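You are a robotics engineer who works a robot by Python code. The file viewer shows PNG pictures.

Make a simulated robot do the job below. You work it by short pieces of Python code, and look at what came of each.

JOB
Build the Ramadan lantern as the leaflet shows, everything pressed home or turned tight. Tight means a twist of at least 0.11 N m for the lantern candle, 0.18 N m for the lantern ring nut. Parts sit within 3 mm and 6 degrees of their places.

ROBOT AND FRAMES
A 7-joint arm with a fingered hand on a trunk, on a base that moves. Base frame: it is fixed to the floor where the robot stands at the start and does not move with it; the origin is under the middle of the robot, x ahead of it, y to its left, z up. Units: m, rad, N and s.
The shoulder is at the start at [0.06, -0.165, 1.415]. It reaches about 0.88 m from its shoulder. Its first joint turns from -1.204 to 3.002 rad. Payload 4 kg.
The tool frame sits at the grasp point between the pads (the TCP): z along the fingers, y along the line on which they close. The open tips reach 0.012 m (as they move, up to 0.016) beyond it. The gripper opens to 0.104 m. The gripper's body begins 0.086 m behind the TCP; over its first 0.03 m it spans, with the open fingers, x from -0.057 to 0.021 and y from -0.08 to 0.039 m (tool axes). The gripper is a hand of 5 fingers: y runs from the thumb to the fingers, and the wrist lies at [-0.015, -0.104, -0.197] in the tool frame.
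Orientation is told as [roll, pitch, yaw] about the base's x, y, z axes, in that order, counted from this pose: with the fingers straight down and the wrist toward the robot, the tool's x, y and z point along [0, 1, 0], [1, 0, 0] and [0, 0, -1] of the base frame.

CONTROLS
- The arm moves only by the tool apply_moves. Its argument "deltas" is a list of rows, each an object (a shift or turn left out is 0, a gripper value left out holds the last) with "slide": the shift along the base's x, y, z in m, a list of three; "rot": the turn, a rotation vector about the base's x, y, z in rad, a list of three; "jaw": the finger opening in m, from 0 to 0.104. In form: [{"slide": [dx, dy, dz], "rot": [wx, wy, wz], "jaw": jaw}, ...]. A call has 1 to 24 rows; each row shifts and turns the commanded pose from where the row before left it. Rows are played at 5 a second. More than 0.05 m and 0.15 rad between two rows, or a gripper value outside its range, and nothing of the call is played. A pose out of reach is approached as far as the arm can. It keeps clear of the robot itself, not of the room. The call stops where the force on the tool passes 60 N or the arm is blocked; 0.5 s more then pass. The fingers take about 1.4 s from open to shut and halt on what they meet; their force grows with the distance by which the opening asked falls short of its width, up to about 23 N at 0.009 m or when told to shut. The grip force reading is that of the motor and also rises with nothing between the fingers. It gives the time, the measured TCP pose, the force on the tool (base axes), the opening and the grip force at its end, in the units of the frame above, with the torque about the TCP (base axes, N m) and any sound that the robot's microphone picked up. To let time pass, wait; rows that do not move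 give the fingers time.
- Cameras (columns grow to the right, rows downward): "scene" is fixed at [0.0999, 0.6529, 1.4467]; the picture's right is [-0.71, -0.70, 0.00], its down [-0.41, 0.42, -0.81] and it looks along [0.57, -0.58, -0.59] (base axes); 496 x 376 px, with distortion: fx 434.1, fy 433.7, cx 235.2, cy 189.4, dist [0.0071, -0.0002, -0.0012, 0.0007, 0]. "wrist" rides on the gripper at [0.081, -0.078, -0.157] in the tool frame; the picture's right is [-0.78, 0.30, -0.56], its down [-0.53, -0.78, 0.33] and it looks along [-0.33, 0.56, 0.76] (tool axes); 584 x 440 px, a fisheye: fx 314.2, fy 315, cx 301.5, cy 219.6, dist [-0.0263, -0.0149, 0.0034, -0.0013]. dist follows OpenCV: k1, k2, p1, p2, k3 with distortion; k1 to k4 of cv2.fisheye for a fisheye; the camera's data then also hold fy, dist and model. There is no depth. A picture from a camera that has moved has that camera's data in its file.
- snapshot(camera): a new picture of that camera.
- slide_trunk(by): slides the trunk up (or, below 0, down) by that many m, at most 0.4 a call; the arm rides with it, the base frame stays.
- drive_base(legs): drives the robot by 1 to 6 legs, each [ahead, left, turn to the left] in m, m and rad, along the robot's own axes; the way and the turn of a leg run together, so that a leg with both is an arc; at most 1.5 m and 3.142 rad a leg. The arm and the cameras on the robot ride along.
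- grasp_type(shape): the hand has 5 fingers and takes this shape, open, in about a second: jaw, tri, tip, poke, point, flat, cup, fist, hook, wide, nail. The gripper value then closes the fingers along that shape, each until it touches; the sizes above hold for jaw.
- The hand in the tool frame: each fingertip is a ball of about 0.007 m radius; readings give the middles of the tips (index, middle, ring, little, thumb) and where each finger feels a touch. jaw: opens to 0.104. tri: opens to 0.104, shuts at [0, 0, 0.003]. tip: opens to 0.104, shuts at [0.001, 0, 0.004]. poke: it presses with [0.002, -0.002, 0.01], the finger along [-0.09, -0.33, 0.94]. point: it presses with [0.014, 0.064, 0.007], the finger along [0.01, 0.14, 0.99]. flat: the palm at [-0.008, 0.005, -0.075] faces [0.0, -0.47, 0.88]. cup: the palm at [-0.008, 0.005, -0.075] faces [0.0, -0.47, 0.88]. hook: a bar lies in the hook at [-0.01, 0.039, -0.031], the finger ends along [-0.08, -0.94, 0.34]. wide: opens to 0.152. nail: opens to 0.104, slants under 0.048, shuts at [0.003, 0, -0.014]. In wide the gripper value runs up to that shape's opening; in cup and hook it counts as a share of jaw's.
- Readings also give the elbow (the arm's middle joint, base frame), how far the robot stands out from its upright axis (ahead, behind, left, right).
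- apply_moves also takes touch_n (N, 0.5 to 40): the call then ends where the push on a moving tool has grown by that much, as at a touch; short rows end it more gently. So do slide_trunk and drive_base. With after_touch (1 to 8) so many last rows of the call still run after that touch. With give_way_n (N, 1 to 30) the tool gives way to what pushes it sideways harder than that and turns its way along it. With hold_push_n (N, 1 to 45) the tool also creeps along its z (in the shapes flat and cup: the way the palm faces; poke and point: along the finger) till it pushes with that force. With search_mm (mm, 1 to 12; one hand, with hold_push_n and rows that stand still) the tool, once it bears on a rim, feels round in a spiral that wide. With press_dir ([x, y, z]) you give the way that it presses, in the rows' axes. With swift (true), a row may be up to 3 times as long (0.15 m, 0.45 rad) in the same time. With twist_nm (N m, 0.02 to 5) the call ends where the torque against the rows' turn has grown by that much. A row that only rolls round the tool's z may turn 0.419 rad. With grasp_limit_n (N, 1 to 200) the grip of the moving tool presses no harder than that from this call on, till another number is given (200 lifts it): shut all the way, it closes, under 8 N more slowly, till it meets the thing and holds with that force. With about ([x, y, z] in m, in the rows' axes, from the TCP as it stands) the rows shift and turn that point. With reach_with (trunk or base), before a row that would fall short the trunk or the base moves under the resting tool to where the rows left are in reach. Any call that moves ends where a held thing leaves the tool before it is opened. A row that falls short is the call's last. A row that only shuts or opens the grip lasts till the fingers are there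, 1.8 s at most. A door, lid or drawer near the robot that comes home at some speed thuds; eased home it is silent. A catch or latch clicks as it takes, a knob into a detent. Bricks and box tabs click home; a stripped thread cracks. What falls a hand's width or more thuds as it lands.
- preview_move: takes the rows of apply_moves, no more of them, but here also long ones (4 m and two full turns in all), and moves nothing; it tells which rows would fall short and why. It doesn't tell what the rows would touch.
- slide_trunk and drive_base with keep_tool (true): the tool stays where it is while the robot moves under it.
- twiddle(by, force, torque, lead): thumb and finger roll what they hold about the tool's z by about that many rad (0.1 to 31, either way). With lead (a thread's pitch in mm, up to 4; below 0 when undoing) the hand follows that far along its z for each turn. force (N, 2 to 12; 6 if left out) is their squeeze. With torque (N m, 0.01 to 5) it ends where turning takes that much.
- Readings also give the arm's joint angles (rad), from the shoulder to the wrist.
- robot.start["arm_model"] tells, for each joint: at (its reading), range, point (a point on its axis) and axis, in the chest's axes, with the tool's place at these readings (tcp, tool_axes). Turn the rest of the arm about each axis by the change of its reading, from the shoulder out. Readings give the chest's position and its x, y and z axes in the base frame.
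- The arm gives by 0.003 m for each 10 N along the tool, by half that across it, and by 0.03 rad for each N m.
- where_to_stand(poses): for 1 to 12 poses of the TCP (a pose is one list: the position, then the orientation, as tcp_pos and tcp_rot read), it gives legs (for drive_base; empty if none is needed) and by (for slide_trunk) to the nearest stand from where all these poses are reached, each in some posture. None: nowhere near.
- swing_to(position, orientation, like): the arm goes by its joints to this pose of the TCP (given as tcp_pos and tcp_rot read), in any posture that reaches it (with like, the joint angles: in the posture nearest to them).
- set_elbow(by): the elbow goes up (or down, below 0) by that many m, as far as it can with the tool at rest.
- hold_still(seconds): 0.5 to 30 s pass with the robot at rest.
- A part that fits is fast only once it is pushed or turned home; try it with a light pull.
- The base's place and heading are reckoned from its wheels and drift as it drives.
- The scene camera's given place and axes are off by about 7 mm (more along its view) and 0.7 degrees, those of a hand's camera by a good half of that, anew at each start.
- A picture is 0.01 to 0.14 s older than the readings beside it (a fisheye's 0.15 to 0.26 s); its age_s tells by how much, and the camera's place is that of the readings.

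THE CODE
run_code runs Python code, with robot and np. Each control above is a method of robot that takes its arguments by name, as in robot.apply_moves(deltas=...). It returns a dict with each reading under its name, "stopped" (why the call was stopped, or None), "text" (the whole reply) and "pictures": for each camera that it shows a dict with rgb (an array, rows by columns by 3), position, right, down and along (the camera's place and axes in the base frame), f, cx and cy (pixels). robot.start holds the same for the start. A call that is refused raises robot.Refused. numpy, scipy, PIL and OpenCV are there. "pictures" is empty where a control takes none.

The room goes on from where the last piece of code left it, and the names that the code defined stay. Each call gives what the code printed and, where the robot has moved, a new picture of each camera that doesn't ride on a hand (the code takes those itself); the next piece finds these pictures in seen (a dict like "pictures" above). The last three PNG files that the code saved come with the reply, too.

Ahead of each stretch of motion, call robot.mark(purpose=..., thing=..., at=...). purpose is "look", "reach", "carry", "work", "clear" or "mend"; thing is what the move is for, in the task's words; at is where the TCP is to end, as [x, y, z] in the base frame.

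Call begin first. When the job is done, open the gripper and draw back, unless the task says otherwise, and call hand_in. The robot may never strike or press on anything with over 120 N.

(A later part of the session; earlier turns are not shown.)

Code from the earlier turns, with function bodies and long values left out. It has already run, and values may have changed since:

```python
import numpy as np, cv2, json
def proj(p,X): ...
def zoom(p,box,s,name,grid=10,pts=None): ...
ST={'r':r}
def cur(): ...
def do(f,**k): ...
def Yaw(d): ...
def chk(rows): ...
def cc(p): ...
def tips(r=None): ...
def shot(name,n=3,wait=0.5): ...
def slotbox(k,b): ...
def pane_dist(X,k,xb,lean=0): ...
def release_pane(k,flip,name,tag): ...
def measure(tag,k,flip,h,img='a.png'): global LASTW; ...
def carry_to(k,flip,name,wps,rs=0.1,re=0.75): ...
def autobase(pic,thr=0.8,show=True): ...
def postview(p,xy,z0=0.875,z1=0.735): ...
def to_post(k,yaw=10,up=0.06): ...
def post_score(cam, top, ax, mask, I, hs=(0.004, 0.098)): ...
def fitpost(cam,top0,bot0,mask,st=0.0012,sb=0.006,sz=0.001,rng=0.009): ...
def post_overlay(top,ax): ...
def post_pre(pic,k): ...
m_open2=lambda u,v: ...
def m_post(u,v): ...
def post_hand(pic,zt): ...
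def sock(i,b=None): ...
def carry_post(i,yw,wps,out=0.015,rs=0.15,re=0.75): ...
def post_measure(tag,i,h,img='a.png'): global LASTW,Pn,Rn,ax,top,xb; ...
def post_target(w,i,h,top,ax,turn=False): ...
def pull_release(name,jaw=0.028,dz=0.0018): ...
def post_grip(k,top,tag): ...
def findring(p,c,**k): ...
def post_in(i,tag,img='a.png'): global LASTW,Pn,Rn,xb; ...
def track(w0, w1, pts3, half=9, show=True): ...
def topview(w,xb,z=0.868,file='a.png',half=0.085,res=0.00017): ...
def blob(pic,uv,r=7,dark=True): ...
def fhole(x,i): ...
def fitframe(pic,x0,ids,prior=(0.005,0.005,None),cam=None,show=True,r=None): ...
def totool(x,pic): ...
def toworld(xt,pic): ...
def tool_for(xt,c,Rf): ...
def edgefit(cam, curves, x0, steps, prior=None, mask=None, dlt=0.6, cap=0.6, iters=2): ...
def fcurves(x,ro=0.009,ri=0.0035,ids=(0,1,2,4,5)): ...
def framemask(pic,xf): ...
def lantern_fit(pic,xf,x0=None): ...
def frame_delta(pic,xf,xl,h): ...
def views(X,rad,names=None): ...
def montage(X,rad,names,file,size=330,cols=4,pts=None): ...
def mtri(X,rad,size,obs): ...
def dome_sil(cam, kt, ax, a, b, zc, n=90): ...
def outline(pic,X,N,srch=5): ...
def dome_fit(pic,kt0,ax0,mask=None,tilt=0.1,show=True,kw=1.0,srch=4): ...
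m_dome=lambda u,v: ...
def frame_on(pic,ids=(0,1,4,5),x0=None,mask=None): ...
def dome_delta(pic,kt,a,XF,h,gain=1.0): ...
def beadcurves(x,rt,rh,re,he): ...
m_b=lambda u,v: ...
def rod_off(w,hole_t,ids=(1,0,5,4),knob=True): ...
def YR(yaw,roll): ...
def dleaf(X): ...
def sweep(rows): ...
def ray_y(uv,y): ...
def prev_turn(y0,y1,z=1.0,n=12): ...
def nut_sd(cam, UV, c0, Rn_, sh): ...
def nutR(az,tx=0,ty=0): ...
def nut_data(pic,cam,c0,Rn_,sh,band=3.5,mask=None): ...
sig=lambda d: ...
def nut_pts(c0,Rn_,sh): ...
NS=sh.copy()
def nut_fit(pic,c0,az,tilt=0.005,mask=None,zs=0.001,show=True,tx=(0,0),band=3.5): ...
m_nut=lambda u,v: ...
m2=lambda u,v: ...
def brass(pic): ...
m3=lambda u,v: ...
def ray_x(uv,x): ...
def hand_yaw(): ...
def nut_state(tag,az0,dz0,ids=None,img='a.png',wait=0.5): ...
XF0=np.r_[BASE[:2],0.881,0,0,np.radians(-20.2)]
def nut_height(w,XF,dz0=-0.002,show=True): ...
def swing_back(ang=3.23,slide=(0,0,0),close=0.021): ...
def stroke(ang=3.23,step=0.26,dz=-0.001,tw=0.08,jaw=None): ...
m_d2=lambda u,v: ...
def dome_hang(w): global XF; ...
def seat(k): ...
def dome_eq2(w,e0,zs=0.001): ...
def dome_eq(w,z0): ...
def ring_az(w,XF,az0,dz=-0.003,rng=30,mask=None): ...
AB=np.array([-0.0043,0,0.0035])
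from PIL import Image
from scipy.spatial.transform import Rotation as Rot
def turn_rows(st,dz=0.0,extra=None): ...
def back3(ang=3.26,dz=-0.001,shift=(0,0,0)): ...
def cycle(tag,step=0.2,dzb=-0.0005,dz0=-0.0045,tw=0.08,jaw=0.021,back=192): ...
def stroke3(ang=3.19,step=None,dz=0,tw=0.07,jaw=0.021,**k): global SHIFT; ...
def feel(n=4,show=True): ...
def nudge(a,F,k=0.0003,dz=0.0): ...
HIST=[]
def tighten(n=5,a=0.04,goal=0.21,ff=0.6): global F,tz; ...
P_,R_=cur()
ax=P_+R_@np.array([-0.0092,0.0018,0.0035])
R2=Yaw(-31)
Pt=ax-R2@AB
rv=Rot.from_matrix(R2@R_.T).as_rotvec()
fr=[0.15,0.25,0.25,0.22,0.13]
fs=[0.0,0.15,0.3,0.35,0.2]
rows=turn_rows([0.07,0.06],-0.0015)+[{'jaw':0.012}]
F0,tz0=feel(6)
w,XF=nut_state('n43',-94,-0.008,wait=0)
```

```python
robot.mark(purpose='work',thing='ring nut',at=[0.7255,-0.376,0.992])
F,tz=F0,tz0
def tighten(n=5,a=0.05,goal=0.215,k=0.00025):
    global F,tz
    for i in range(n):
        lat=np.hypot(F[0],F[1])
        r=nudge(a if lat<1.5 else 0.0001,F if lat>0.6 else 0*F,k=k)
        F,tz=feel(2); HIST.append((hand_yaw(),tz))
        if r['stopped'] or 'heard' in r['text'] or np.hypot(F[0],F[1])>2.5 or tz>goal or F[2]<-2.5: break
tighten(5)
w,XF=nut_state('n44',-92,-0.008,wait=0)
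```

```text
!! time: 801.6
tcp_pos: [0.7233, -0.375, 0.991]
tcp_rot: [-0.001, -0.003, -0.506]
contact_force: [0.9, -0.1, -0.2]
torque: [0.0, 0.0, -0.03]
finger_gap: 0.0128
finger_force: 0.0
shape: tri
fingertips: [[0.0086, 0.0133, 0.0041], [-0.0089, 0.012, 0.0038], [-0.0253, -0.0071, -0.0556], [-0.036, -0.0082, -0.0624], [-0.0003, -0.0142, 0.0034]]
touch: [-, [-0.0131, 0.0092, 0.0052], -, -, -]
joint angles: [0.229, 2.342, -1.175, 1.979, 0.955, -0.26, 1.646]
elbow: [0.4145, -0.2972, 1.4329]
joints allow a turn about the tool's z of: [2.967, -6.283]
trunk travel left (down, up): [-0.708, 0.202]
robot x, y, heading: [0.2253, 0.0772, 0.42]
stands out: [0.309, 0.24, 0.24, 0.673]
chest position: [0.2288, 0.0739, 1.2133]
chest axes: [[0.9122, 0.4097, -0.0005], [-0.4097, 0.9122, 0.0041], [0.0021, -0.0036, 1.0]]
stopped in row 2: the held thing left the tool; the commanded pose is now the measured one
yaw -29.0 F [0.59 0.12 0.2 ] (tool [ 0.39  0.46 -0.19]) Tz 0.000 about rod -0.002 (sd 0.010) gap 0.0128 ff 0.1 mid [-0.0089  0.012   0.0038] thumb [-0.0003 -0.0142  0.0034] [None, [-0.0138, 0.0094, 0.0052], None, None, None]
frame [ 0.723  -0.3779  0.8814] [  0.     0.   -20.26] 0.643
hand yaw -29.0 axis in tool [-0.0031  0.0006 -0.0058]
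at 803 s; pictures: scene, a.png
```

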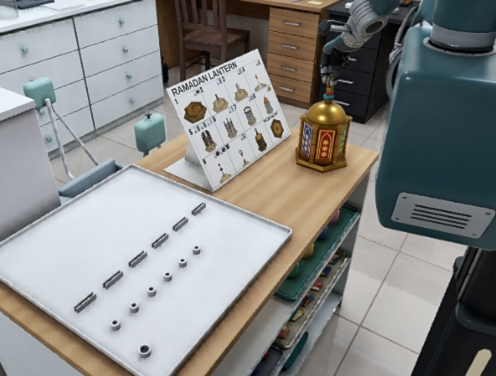

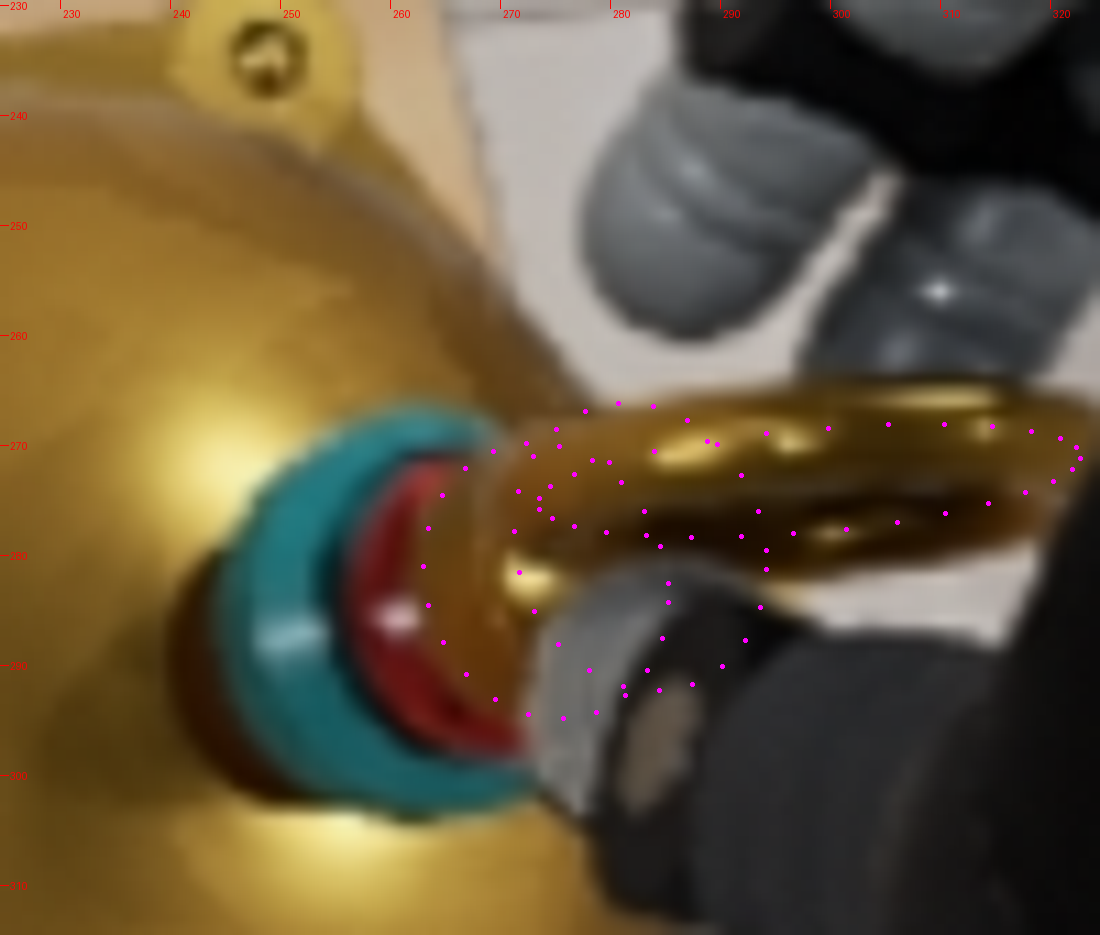

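```python
def nudge(a,F,k=0.0003,dz=0.0):
    rows=turn_rows([-a/2,-a/2],dz)
    s=np.array([F[0],F[1],0])*k; n=np.linalg.norm(s)
    if n>0.0006: s*=0.0006/n
    rows[0]['slide']=(np.array(rows[0]['slide'])+s).tolist()
    r=robot.apply_moves(deltas=rows); ST['r']=r
    if r['stopped'] or 'heard' in r['text']: print('!!',[l for l in r['text'].split('\n') if 'heard' in l or 'stopped' in l])
    return r
tighten(5)
w,XF=nut_state('n44',-92,-0.008,wait=0)
```

```text
yaw -31.8 F [ 0.74 -0.05 -0.06] (tool [0.35 0.66 0.06]) Tz 0.015 about rod 0.012 (sd 0.005) gap 0.0128 ff 0.1 mid [-0.0092  0.0132  0.0032] thumb [-0.0003 -0.0142  0.0034] [None, [-0.014, 0.0103, 0.0042], None, None, None]
yaw -34.4 F [1.45 0.96 0.06] (tool [ 1.62  0.65 -0.06]) Tz 0.025 about rod 0.022 (sd 0.025) gap 0.0128 ff 0.1 mid [-0.0088  0.0138  0.0045] thumb [-0.0003 -0.0142  0.0034] [None, [-0.0131, 0.0102, 0.0045], None, None, None]
yaw -34.4 F [1.36 0.04 0.7 ] (tool [ 0.8   1.1  -0.69]) Tz 0.030 about rod 0.025 (sd 0.010) gap 0.0128 ff 0.0 mid [-0.0085  0.0136  0.0037] thumb [-0.0003 -0.0142  0.0034] [None, [-0.0127, 0.0096, 0.0035], None, None, None]
yaw -37.2 F [1.18 0.38 0.64] (tool [ 1.01  0.72 -0.64]) Tz 0.040 about rod 0.037 (sd 0.030) gap 0.0129 ff 0.1 mid [-0.009   0.0138  0.0034] thumb [ 0.0001 -0.0146  0.0023] [None, [-0.0129, 0.0094, 0.0041], None, None, [0.0056, -0.0103, 0.0036]]
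yaw -40.2 F [ 1.59 -0.39  0.06] (tool [ 0.73  1.47 -0.05]) Tz 0.050 about rod 0.044 (sd 0.010) gap 0.0121 ff 0.1 mid [-0.0082  0.0136  0.0037] thumb [ 0.0001 -0.0146  0.0023] [None, [-0.0135, 0.0096, 0.0053], None, None, [0.0056, -0.0127, 0.0032]]
frame [ 0.7223 -0.3786  0.8807] [ -0.01   0.01 -20.32] 0.651
hand yaw -40.2 axis in tool [-0.0035 -0.0008 -0.0041]
at 812 s; pictures: scene, a.png
```

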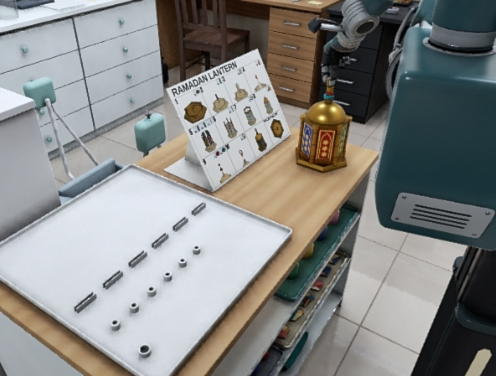

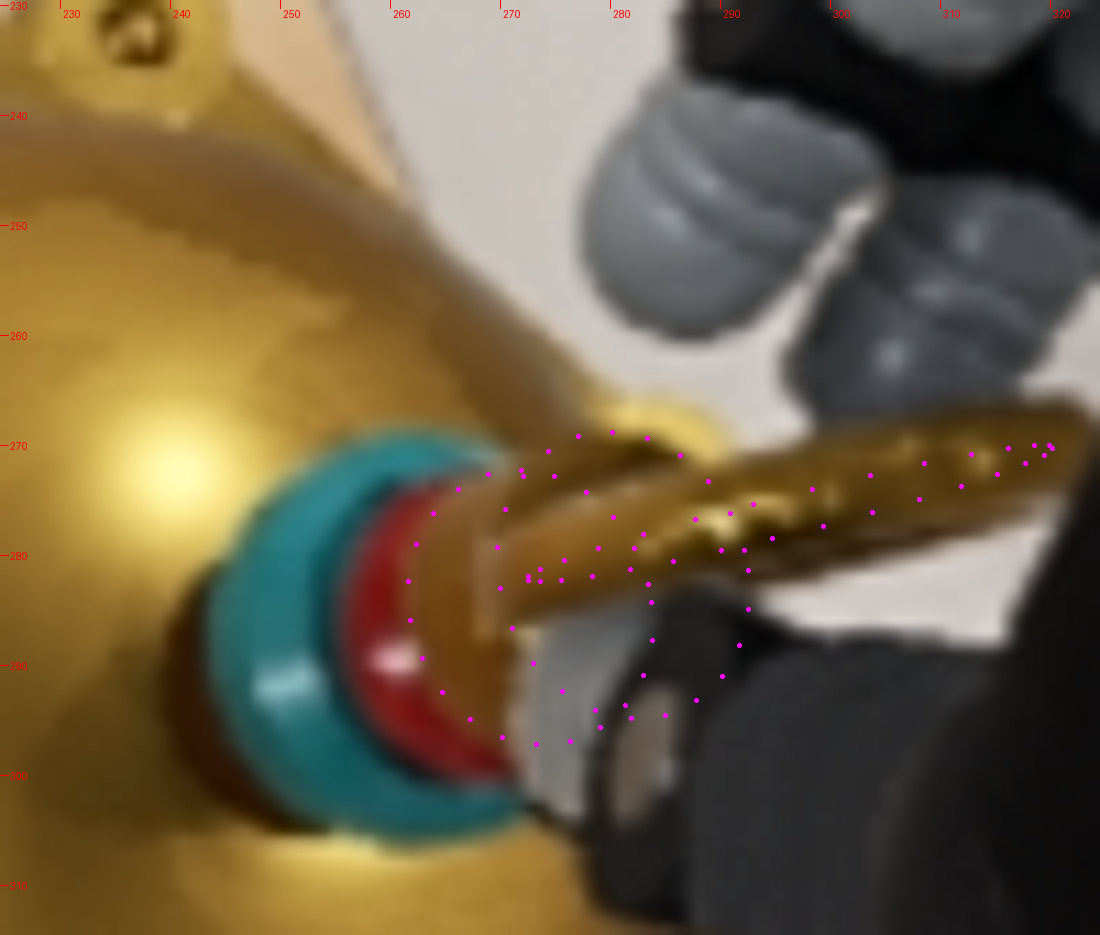

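```python
def tighten(n=5,a=0.05,goal=0.215,k=0.00025):
    global F,tz
    for i in range(n):
        lat=np.hypot(F[0],F[1])
        r=nudge(a if lat<1.5 else (a/2 if lat<2.0 else 0.0001),F if lat>0.6 else 0*F,k=k)
        F,tz=feel(2); HIST.append((hand_yaw(),tz))
        if r['stopped'] or 'heard' in r['text'] or np.hypot(F[0],F[1])>2.6 or tz>goal or F[2]<-2.5: break
tighten(6,a=0.06)
w,XF=nut_state('n45',-94,-0.008,wait=0)
```

```text
yaw -42.1 F [ 0.78 -0.7   0.52] (tool [ 0.01  1.05 -0.52]) Tz 0.080 about rod 0.076 (sd 0.010) gap 0.0129 ff 0.1 mid [-0.0091  0.0128  0.004 ] thumb [-0.001  -0.0144  0.003 ] [None, [-0.0128, 0.0095, 0.0036], None, None, [0.0051, -0.0126, 0.0034]]
yaw -45.3 F [-0.7  -0.2   0.83] (tool [-0.64 -0.34 -0.83]) Tz 0.100 about rod 0.102 (sd 0.010) gap 0.0128 ff 0.1 mid [-0.0084  0.0132  0.0043] thumb [-0.0004 -0.0152  0.0025] [None, [-0.0116, 0.0104, 0.0044], None, None, [0.005, -0.0127, 0.0043]]
yaw -48.8 F [-0.09 -0.69  0.2 ] (tool [-0.53  0.46 -0.2 ]) Tz 0.125 about rod 0.123 (sd 0.035) gap 0.0127 ff 0.0 mid [-0.0091  0.0132  0.0041] thumb [ 0.0002 -0.0137  0.0027] [None, [-0.0122, 0.0105, 0.0047], None, None, [0.0057, -0.0116, 0.0044]]
yaw -52.1 F [-0.57 -0.24  0.75] (tool [-0.6  -0.17 -0.75]) Tz 0.175 about rod 0.176 (sd 0.005) gap 0.0124 ff 0.1 mid [-0.0092  0.013   0.0044] thumb [ 0.0002 -0.0137  0.0027] [None, [-0.0132, 0.0104, 0.0037], None, None, [0.0049, -0.0118, 0.003]]
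yaw -55.6 F [-0.92 -0.74 -0.24] (tool [-1.17  0.08  0.25]) Tz 0.180 about rod 0.180 (sd 0.000) gap 0.0127 ff 0.1 mid [-0.0075  0.0128  0.0037] thumb [ 0.0002 -0.0137  0.0027] [None, [-0.0119, 0.0097, 0.0045], None, None, [0.0053, -0.0119, 0.0036]]
yaw -58.8 F [-0.02 -0.95 -0.29] (tool [-0.51  0.8   0.29]) Tz 0.220 about rod 0.217 (sd 0.010) gap 0.0120 ff 0.0 mid [-0.0099  0.0142  0.004 ] thumb [ 0.0003 -0.0136  0.0026] [None, [-0.0119, 0.0108, 0.0042], None, None, [0.0051, -0.0122, 0.0038]]
frame [ 0.7222 -0.378   0.8814] [ -0.     0.01 -20.31] 0.665
hand yaw -58.8 axis in tool [-0.0033 -0.001  -0.0045]
at 823 s; pictures: scene, a.png
```

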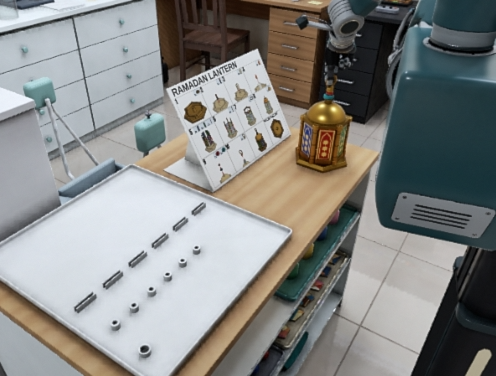

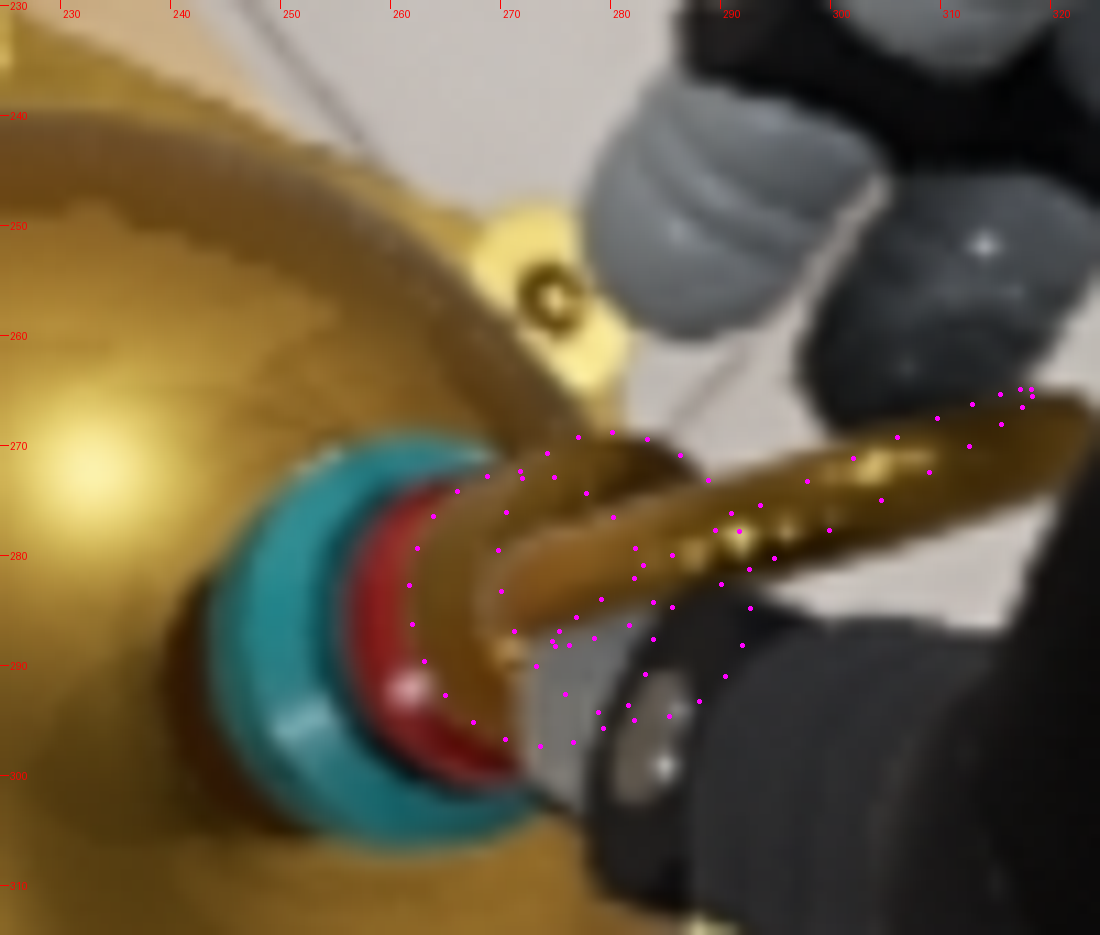

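```python
r=nudge(0.06,F,k=0.00025); F,tz=feel(5)
print(r['stopped'],[ (round(float(a),1),round(float(b),3)) for a,b in HIST[-7:]])
w,XF=nut_state('n46',hand_yaw()-50,-0.008,wait=0); h=nut_height(w,XF,dz0=-0.009)
```

```text
yaw -62.2 F [ 0.87 -2.4   1.28] (tool [-0.35  2.54 -1.27]) Tz 0.216 about rod 0.205 (sd 0.010) gap 0.0127 ff 0.1 mid [-0.0092  0.0132  0.004 ] thumb [ 0.0002 -0.0142  0.0024] [None, [-0.012, 0.0103, 0.0042], None, None, [0.0052, -0.0119, 0.0031]]
None [(-40.2, 0.044), (-42.1, 0.076), (-45.3, 0.102), (-48.8, 0.123), (-52.1, 0.176), (-55.6, 0.18), (-58.8, 0.217)]
frame [ 0.7224 -0.377   0.8819] [ -0.04  -0.02 -20.58] 0.638
hand yaw -62.2 axis in tool [-0.0035 -0.0018 -0.0059]
nut bottom 0.0765, red rim 0.0709 over the frame; nut - rim 0.0056
at 826 s; pictures: scene, a.png
```

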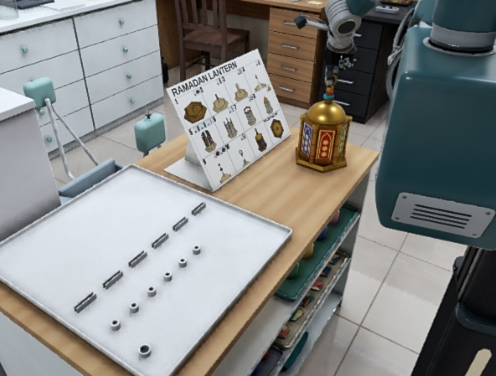

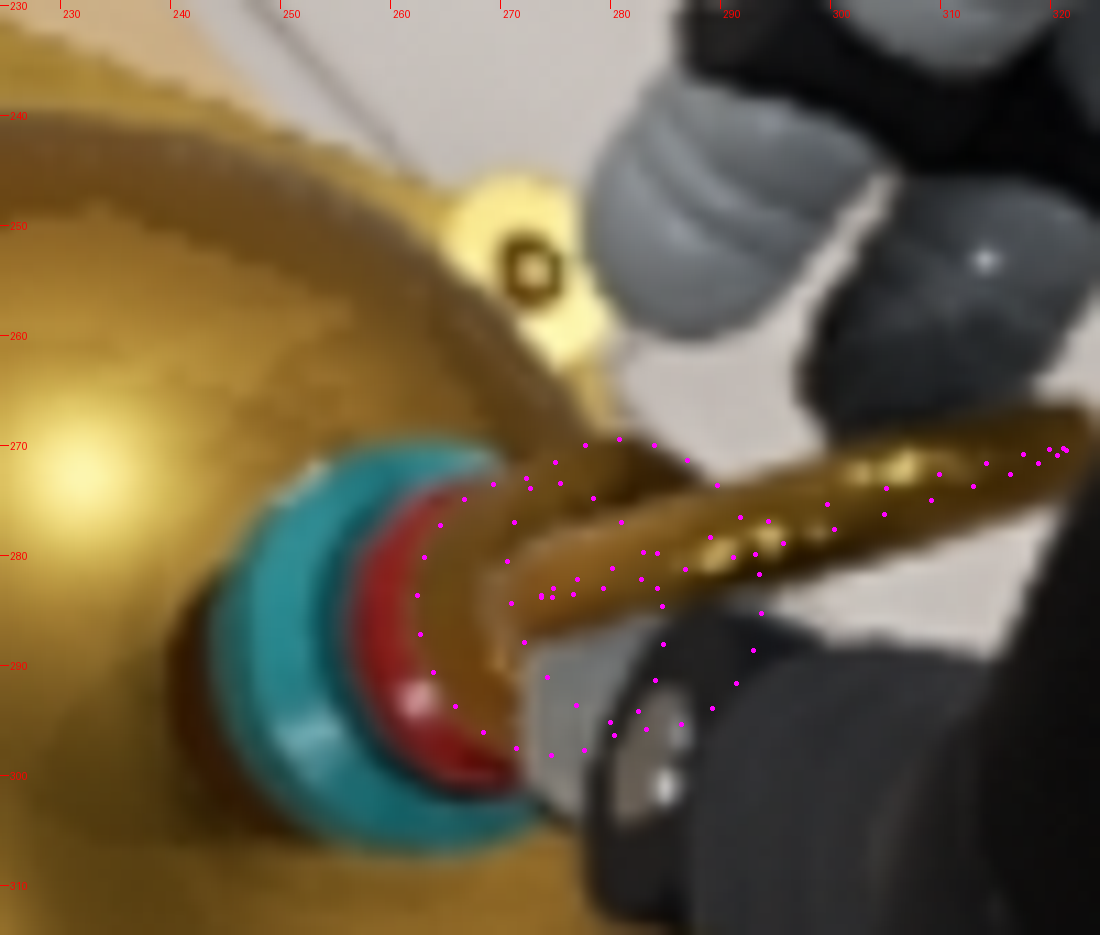

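```python
r=nudge(0.0001,F,k=0.00022); F,tz=feel(2)
if np.hypot(F[0],F[1])<1.6 and not r['stopped']:
    r=nudge(0.05,F,k=0.00025); F,tz=feel(5)
w,XF=nut_state('n47',hand_yaw()-50,-0.008,wait=0); h=nut_height(w,XF,dz0=-0.009)
```

```text
yaw -62.2 F [ 0.16 -1.59  0.71] (tool [-0.6   1.48 -0.71]) Tz 0.195 about rod 0.189 (sd 0.015) gap 0.0124 ff 0.1 mid [-0.0088  0.0132  0.0036] thumb [ 0.0002 -0.0135  0.0028] [None, [-0.013, 0.0101, 0.0033], None, None, [0.0055, -0.0124, 0.0034]]
yaw -65.1 F [ 0.16 -0.4   0.79] (tool [-0.03  0.43 -0.79]) Tz 0.210 about rod 0.208 (sd 0.014) gap 0.0123 ff 0.1 mid [-0.0086  0.0127  0.0041] thumb [-0.0005 -0.014   0.0027] [None, [-0.0122, 0.0101, 0.0046], None, None, [0.0054, -0.0138, 0.0033]]
frame [ 0.7233 -0.3786  0.881 ] [ -0.02  -0.02 -20.41] 0.648
hand yaw -65.1 axis in tool [-0.0038 -0.0021 -0.0044]
nut bottom 0.0770, red rim 0.0707 over the frame; nut - rim 0.0063
at 832 s; pictures: scene, a.png
```

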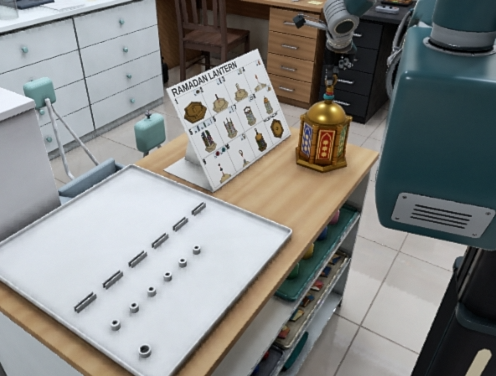

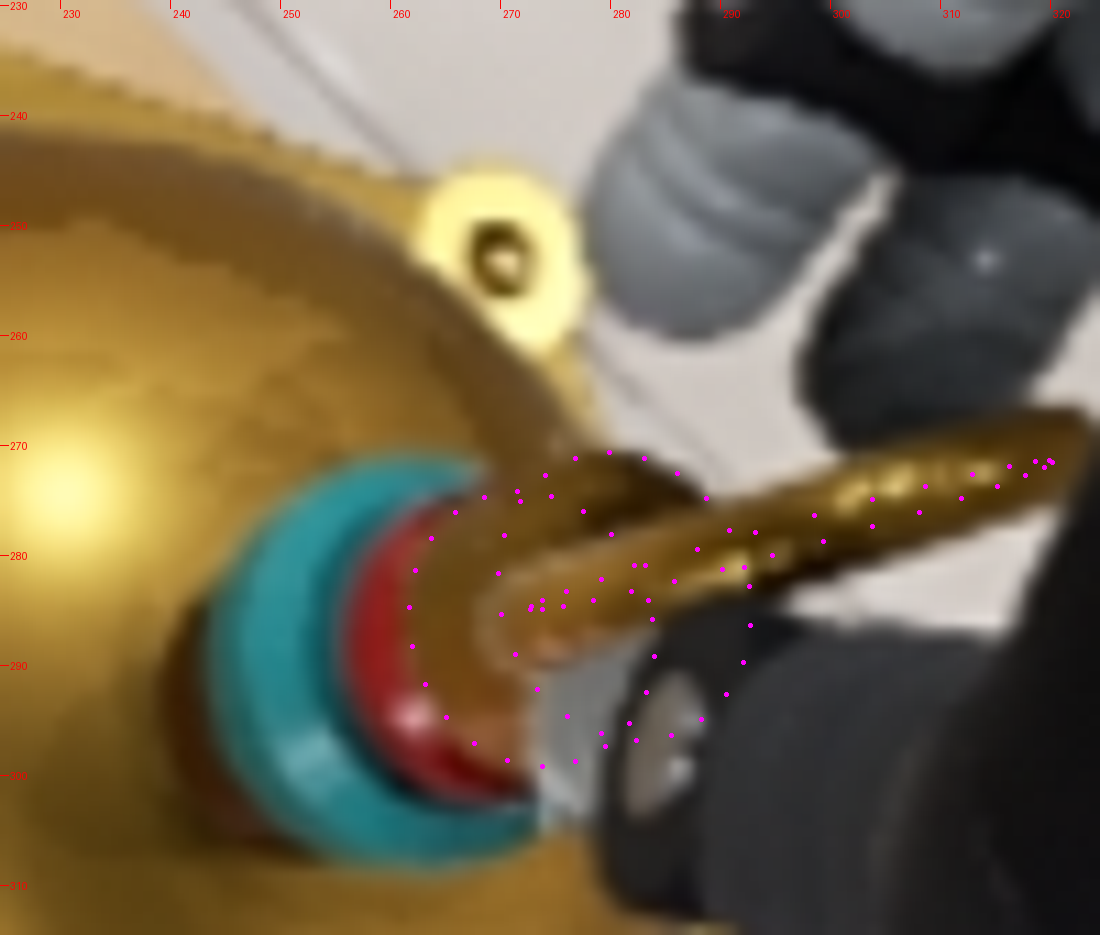

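```python
for i in range(2):
    r=nudge(0.06,F+cur()[1]@np.array([0,0.4,0]),k=0.00025); F,tz=feel(4)
    if r['stopped'] or 'heard' in r['text'] or np.hypot(F[0],F[1])>1.8 or tz>0.24: break
w,XF=nut_state('n48',hand_yaw()-48,-0.008,wait=0); h=nut_height(w,XF,dz0=-0.009)
```

```text
yaw -68.6 F [-0.92 -0.64  0.24] (tool [-1.09  0.26 -0.24]) Tz 0.220 about rod 0.219 (sd 0.007) gap 0.0116 ff 0.1 mid [-0.0086  0.0127  0.0041] thumb [-0.0005 -0.014   0.0027] [None, [-0.0124, 0.0098, 0.0036], None, None, [0.0054, -0.0139, 0.0026]]
yaw -72.1 F [-1.4  -0.34  0.85] (tool [-1.44 -0.1  -0.85]) Tz 0.212 about rod 0.213 (sd 0.033) gap 0.0127 ff 0.1 mid [-0.0086  0.0132  0.0041] thumb [-0.0003 -0.013   0.0037] [None, [-0.012, 0.0087, 0.0042], None, None, [0.0052, -0.0139, 0.0023]]
frame [ 0.7224 -0.378   0.8808] [ -0.02  -0.02 -20.55] 0.638
hand yaw -72.1 axis in tool [-0.0029 -0.0035 -0.0053]
nut bottom 0.0770, red rim 0.0702 over the frame; nut - rim 0.0068
at 837 s; pictures: scene, a.png
```

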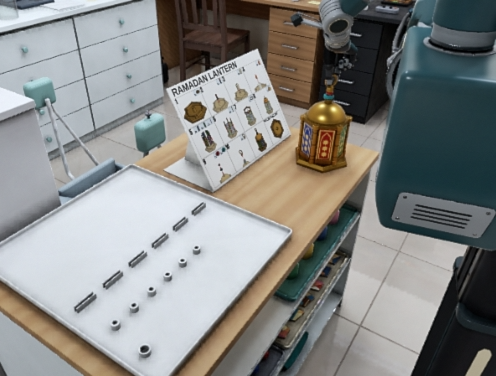

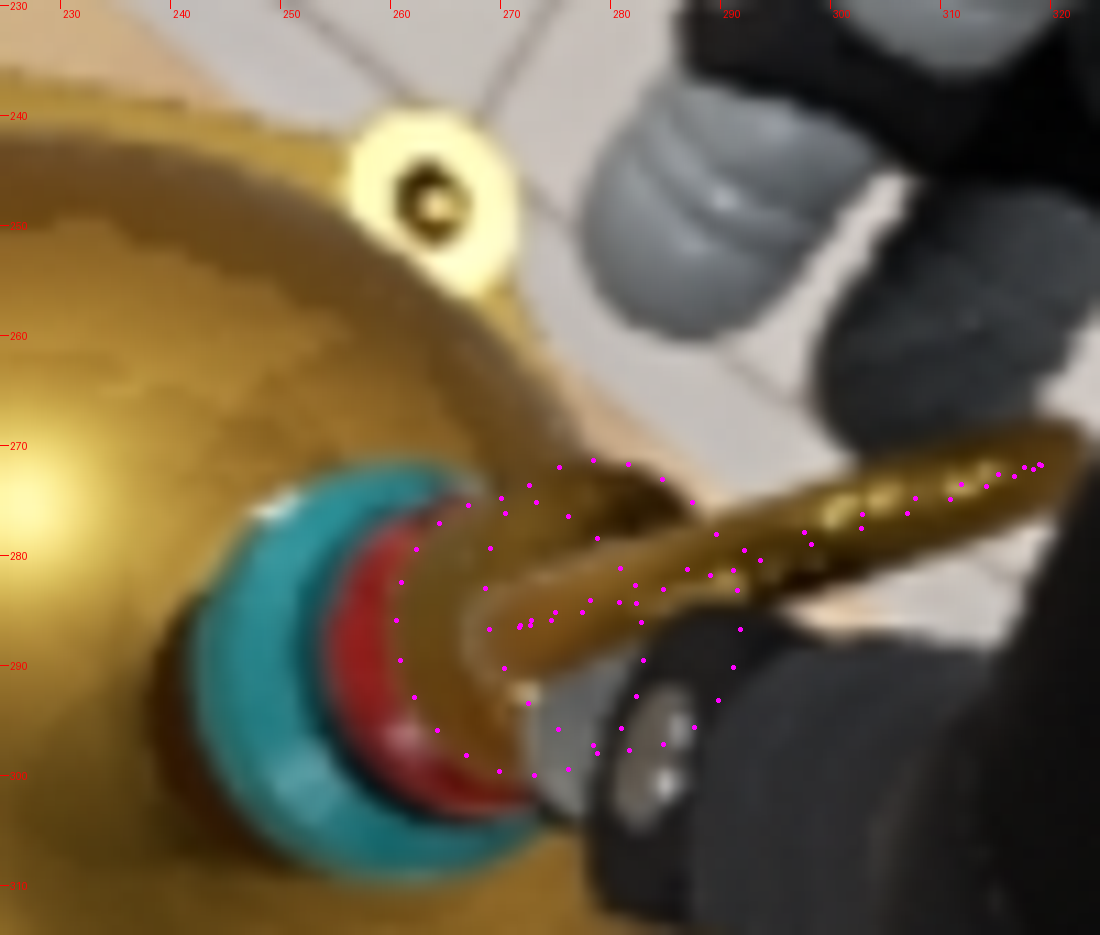

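```python
P_,R_=cur()
robot.mark(purpose='work',thing='ring nut',at=(P_+[0,0,0.002]).round(4).tolist())
s=np.array([F[0],F[1],0])*0.0003
r=do(robot.apply_moves,deltas=[{'slide':(s+[0,0,0.0005]).tolist()},{'slide':[0,0,0.0005]},{'slide':[0,0,0.0005]}],touch_n=3.0)
F,tz=feel(2)
if F[2]>-1.8 and np.hypot(F[0],F[1])<1.8 and not r['stopped']:
    r=do(robot.apply_moves,deltas=[{'slide':[0,0,0.0004]},{'slide':[0,0,0.0004]}],touch_n=2.0)
    F,tz=feel(2)
w,XF=nut_state('n49',hand_yaw()-48,-0.008,wait=0); h=nut_height(w,XF,dz0=-0.009)
```

```text
t 838.5 pos [0.7264, -0.3801, 0.9927] rot [  0.1  -0.1 -72.1] F [-2.1, -0.6, -1.4] T [-0.04, -0.03, 0.18] gap 0.0102 ff 0.0
   > touch: [-, [-0.0112, 0.0085, 0.0039], -, -, [0.0064, -0.014, -0.0002]]
yaw -72.1 F [-1.8  -1.62 -2.9 ] (tool [-2.22  0.98  2.9 ]) Tz 0.180 about rod 0.176 (sd 0.000) gap 0.0127 ff 0.1 mid [-0.0082  0.0126  0.0042] thumb [ 0.0006 -0.0132  0.0024] [None, [-0.0129, 0.0083, 0.0042], None, None, [0.0049, -0.0144, -0.0015]]
frame [ 0.7224 -0.3782  0.8809] [ -0.04  -0.01 -20.47] 0.636
hand yaw -72.1 axis in tool [-0.0027 -0.0039 -0.004 ]
nut bottom 0.0775, red rim 0.0710 over the frame; nut - rim 0.0065
at 840 s; pictures: scene, a.png
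```

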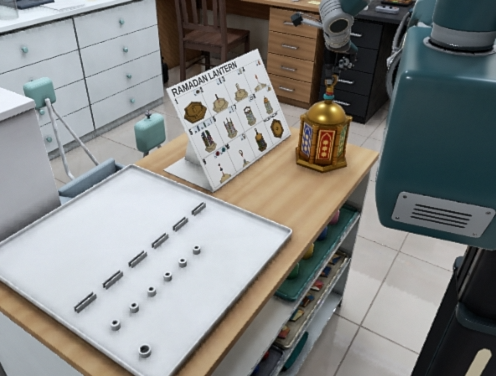

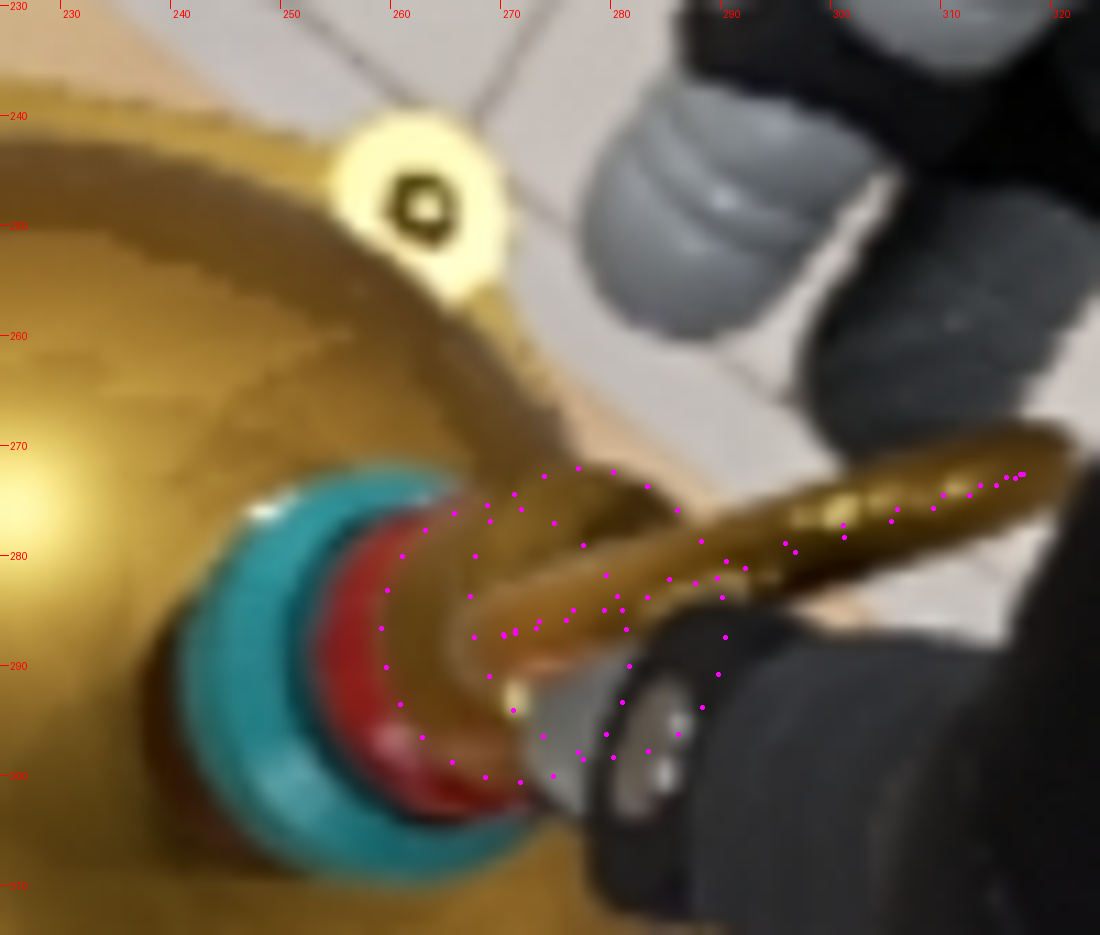

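```python
P_,R_=cur()
robot.mark(purpose='clear',thing='ring nut',at=[0.655,-0.385,1.09])
A_true=np.array([-0.0027,-0.0039,0.0035]); Rr=R_.copy(); rows=[]; Acur=A_true.copy()
for a,fr,dz,j in ((0.08,0,-0.001,None),(0.14,0.1,0,None),(0.15,0.45,0,0.016),(0.15,0.45,0.0,0.03)):
    R2=Rot.from_rotvec([0,0,a]).as_matrix()@Rr; A2=Acur+(AB-A_true)*fr
    s=Rr@Acur-R2@A2; s[2]=dz; row={'rot':[0,0,a],'slide':s.tolist()}
    if j: row['jaw']=j
    rows.append(row); Rr=R2; Acur=A2
rows+=[{'jaw':0.06,'slide':[0,0,0.001],'rot':[0,0,0]},{'slide':[0,0,0.004],'rot':[0,0,0]},{'slide':[0,0,0.012],'rot':[0,0,0]},{'slide':[0,0,0.02],'rot':[0,0,0]},{'slide':[-0.005,0,0.022],'rot':[0,0,0]},
       {'slide':[-0.016,-0.002,0.02],'rot':[0,0,0]},{'slide':[-0.024,-0.003,0.012],'rot':[0,0,0]},{'slide':[-0.018,-0.002,0.005],'rot':[0,0,0]},{'slide':[-0.007,-0.001,0.002],'rot':[0,0,0]}]
ok,t=chk(rows); print(t); assert ok
r=do(robot.apply_moves,deltas=rows); print(r['stopped'])
w=shot('f1'); Image.fromarray(w['rgb'].astype(np.uint8)).resize((1168,880),Image.LANCZOS).save('c.png')
zoom(robot.snapshot(camera='scene')['pictures']['scene'],(285,60,365,180),8,'b.png')
```

```text
every row is in reach
fingertips at the last pose, as now bent (base frame): [[0.671, -0.385, 1.086], [0.659, -0.397, 1.086], [0.633, -0.395, 1.146], [0.625, -0.403, 1.152], [0.645, -0.372, 1.087]]
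t 843.1 pos [0.6551, -0.3801, 1.0897] rot [ -0.2  -0.5 -42.6] F [-0.2, 0.0, -0.5] T [0.0, 0.0, 0.03] gap 0.0583 ff 0.0
None
at 844 s; pictures: scene, c.png, b.png
```

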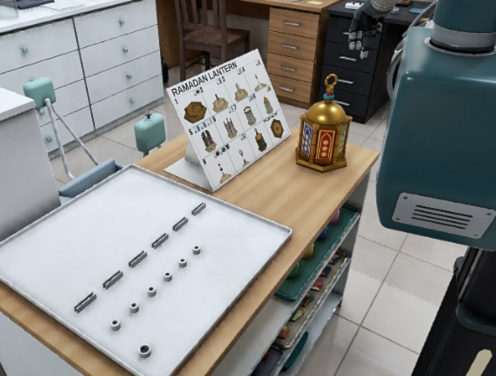

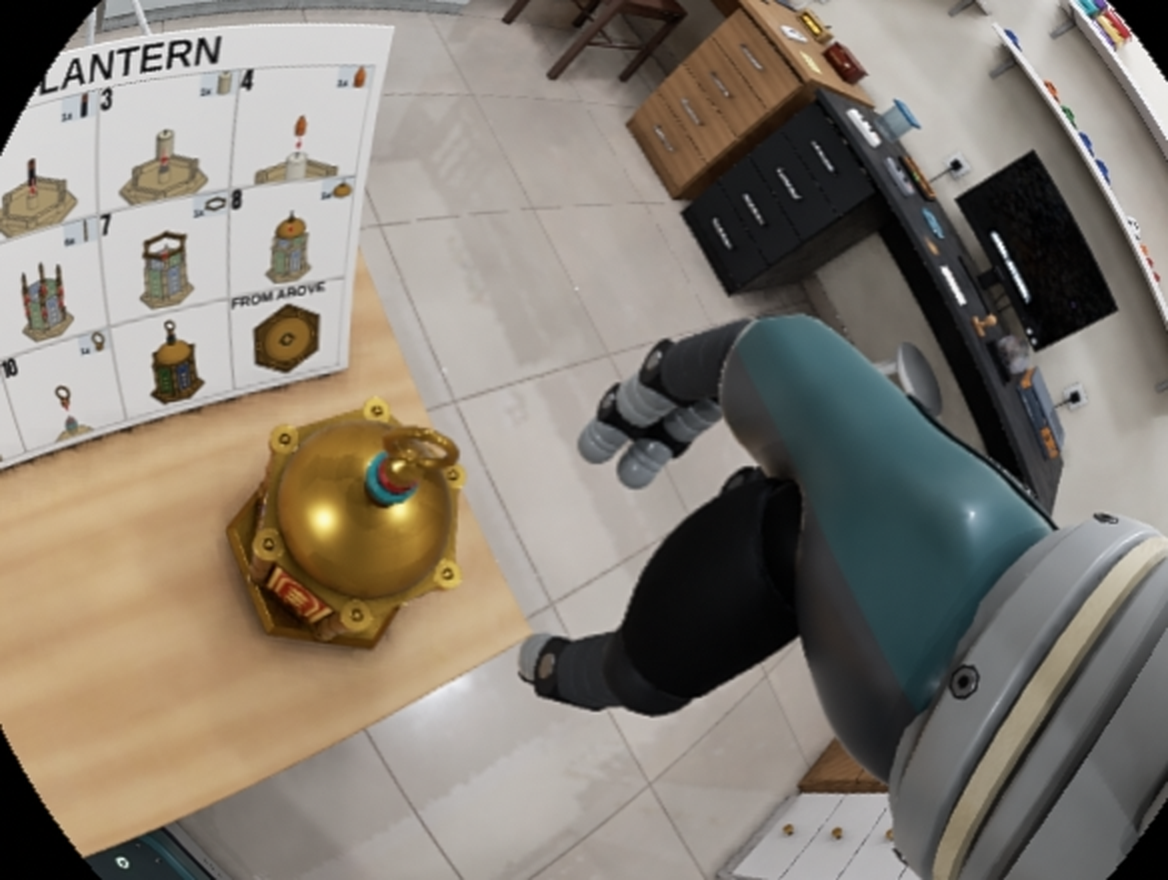

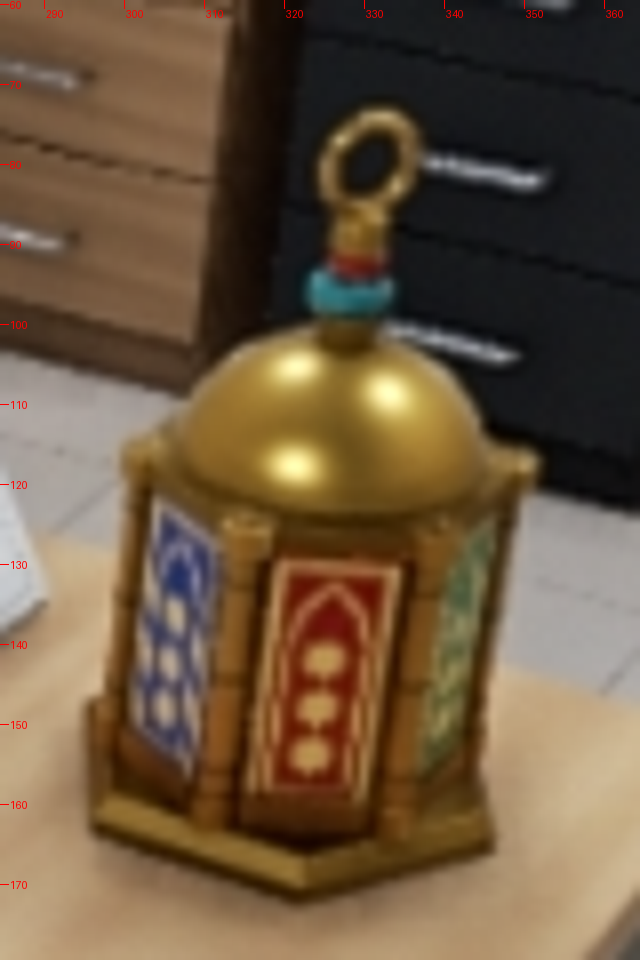

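```python
F,tz=feel(10)
w=shot('f2',n=6,wait=0)
XF=frame_on(w,ids=list(range(6)),x0=XF0.copy())
raz=ring_az(w,XF,-115,dz=-0.008)
c=cc(w)
zoom(w,(100,185,245,335),7,'a.png',grid=20,pts=proj(c,nut_pts(XF[:3]+[0,0,0.087+0.0301-0.008],nutR(np.radians(raz)),NS)))
zoom(w,(0,120,190,235),6,'c.png')
```

```text
yaw -42.6 F [-0.09  0.09 -0.06] (tool [ 0.01 -0.13  0.06]) Tz -0.001 about rod -0.000 (sd 0.020) gap 0.0583 ff 0.1 mid [-0.01    0.0376  0.0046] thumb [-0.0004 -0.0375  0.0035] None
frame [ 0.7239 -0.3776  0.8811] [ -0.     0.01 -20.29] 0.608
ring az -116.1 (0.95) dz -0.0089
at 849 s; pictures: scene, a.png, c.png
```

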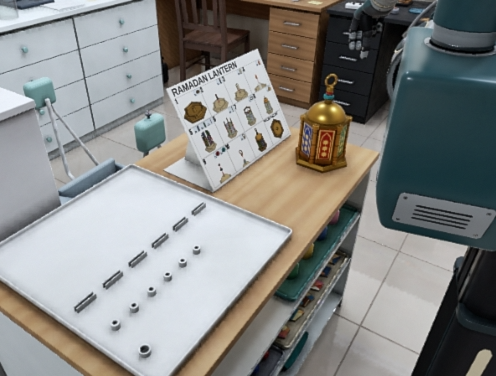

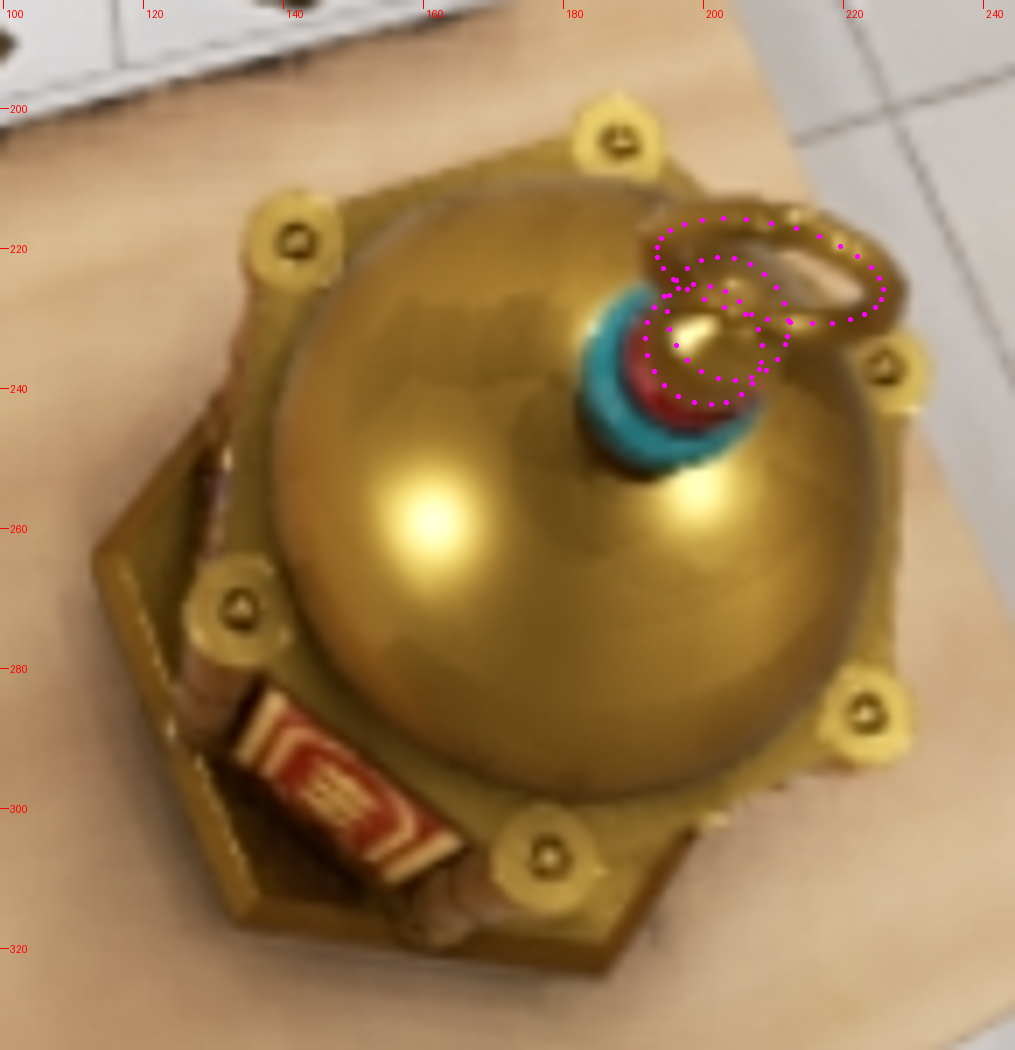

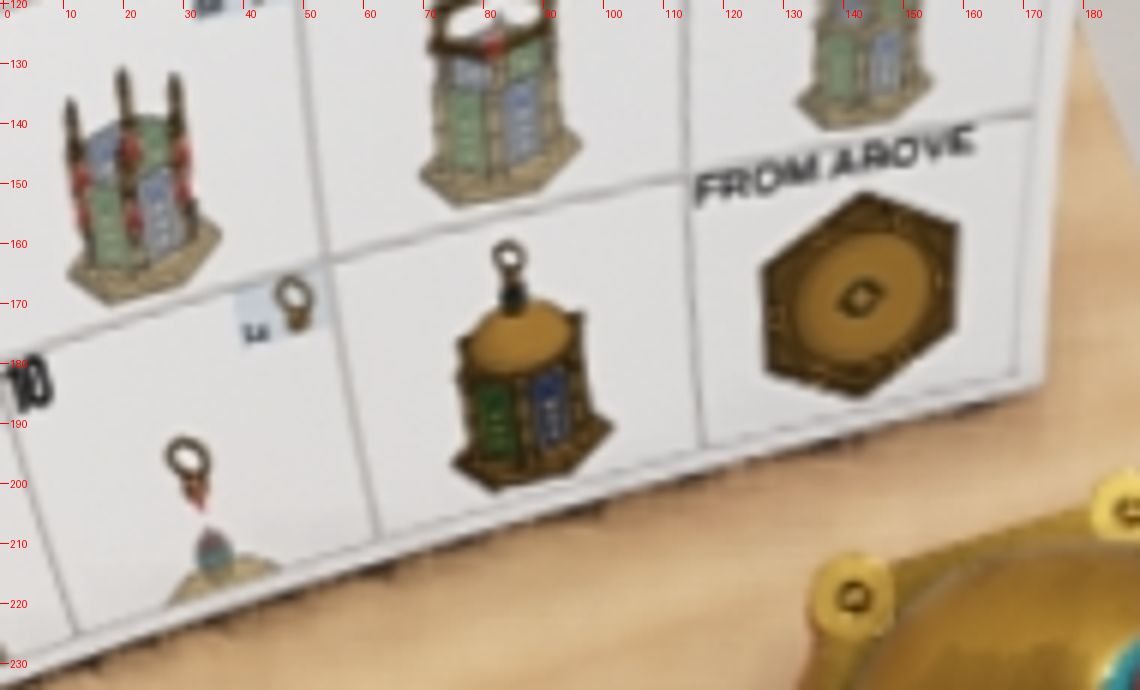

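Request:
hand_in()

```text
Handed in.
```

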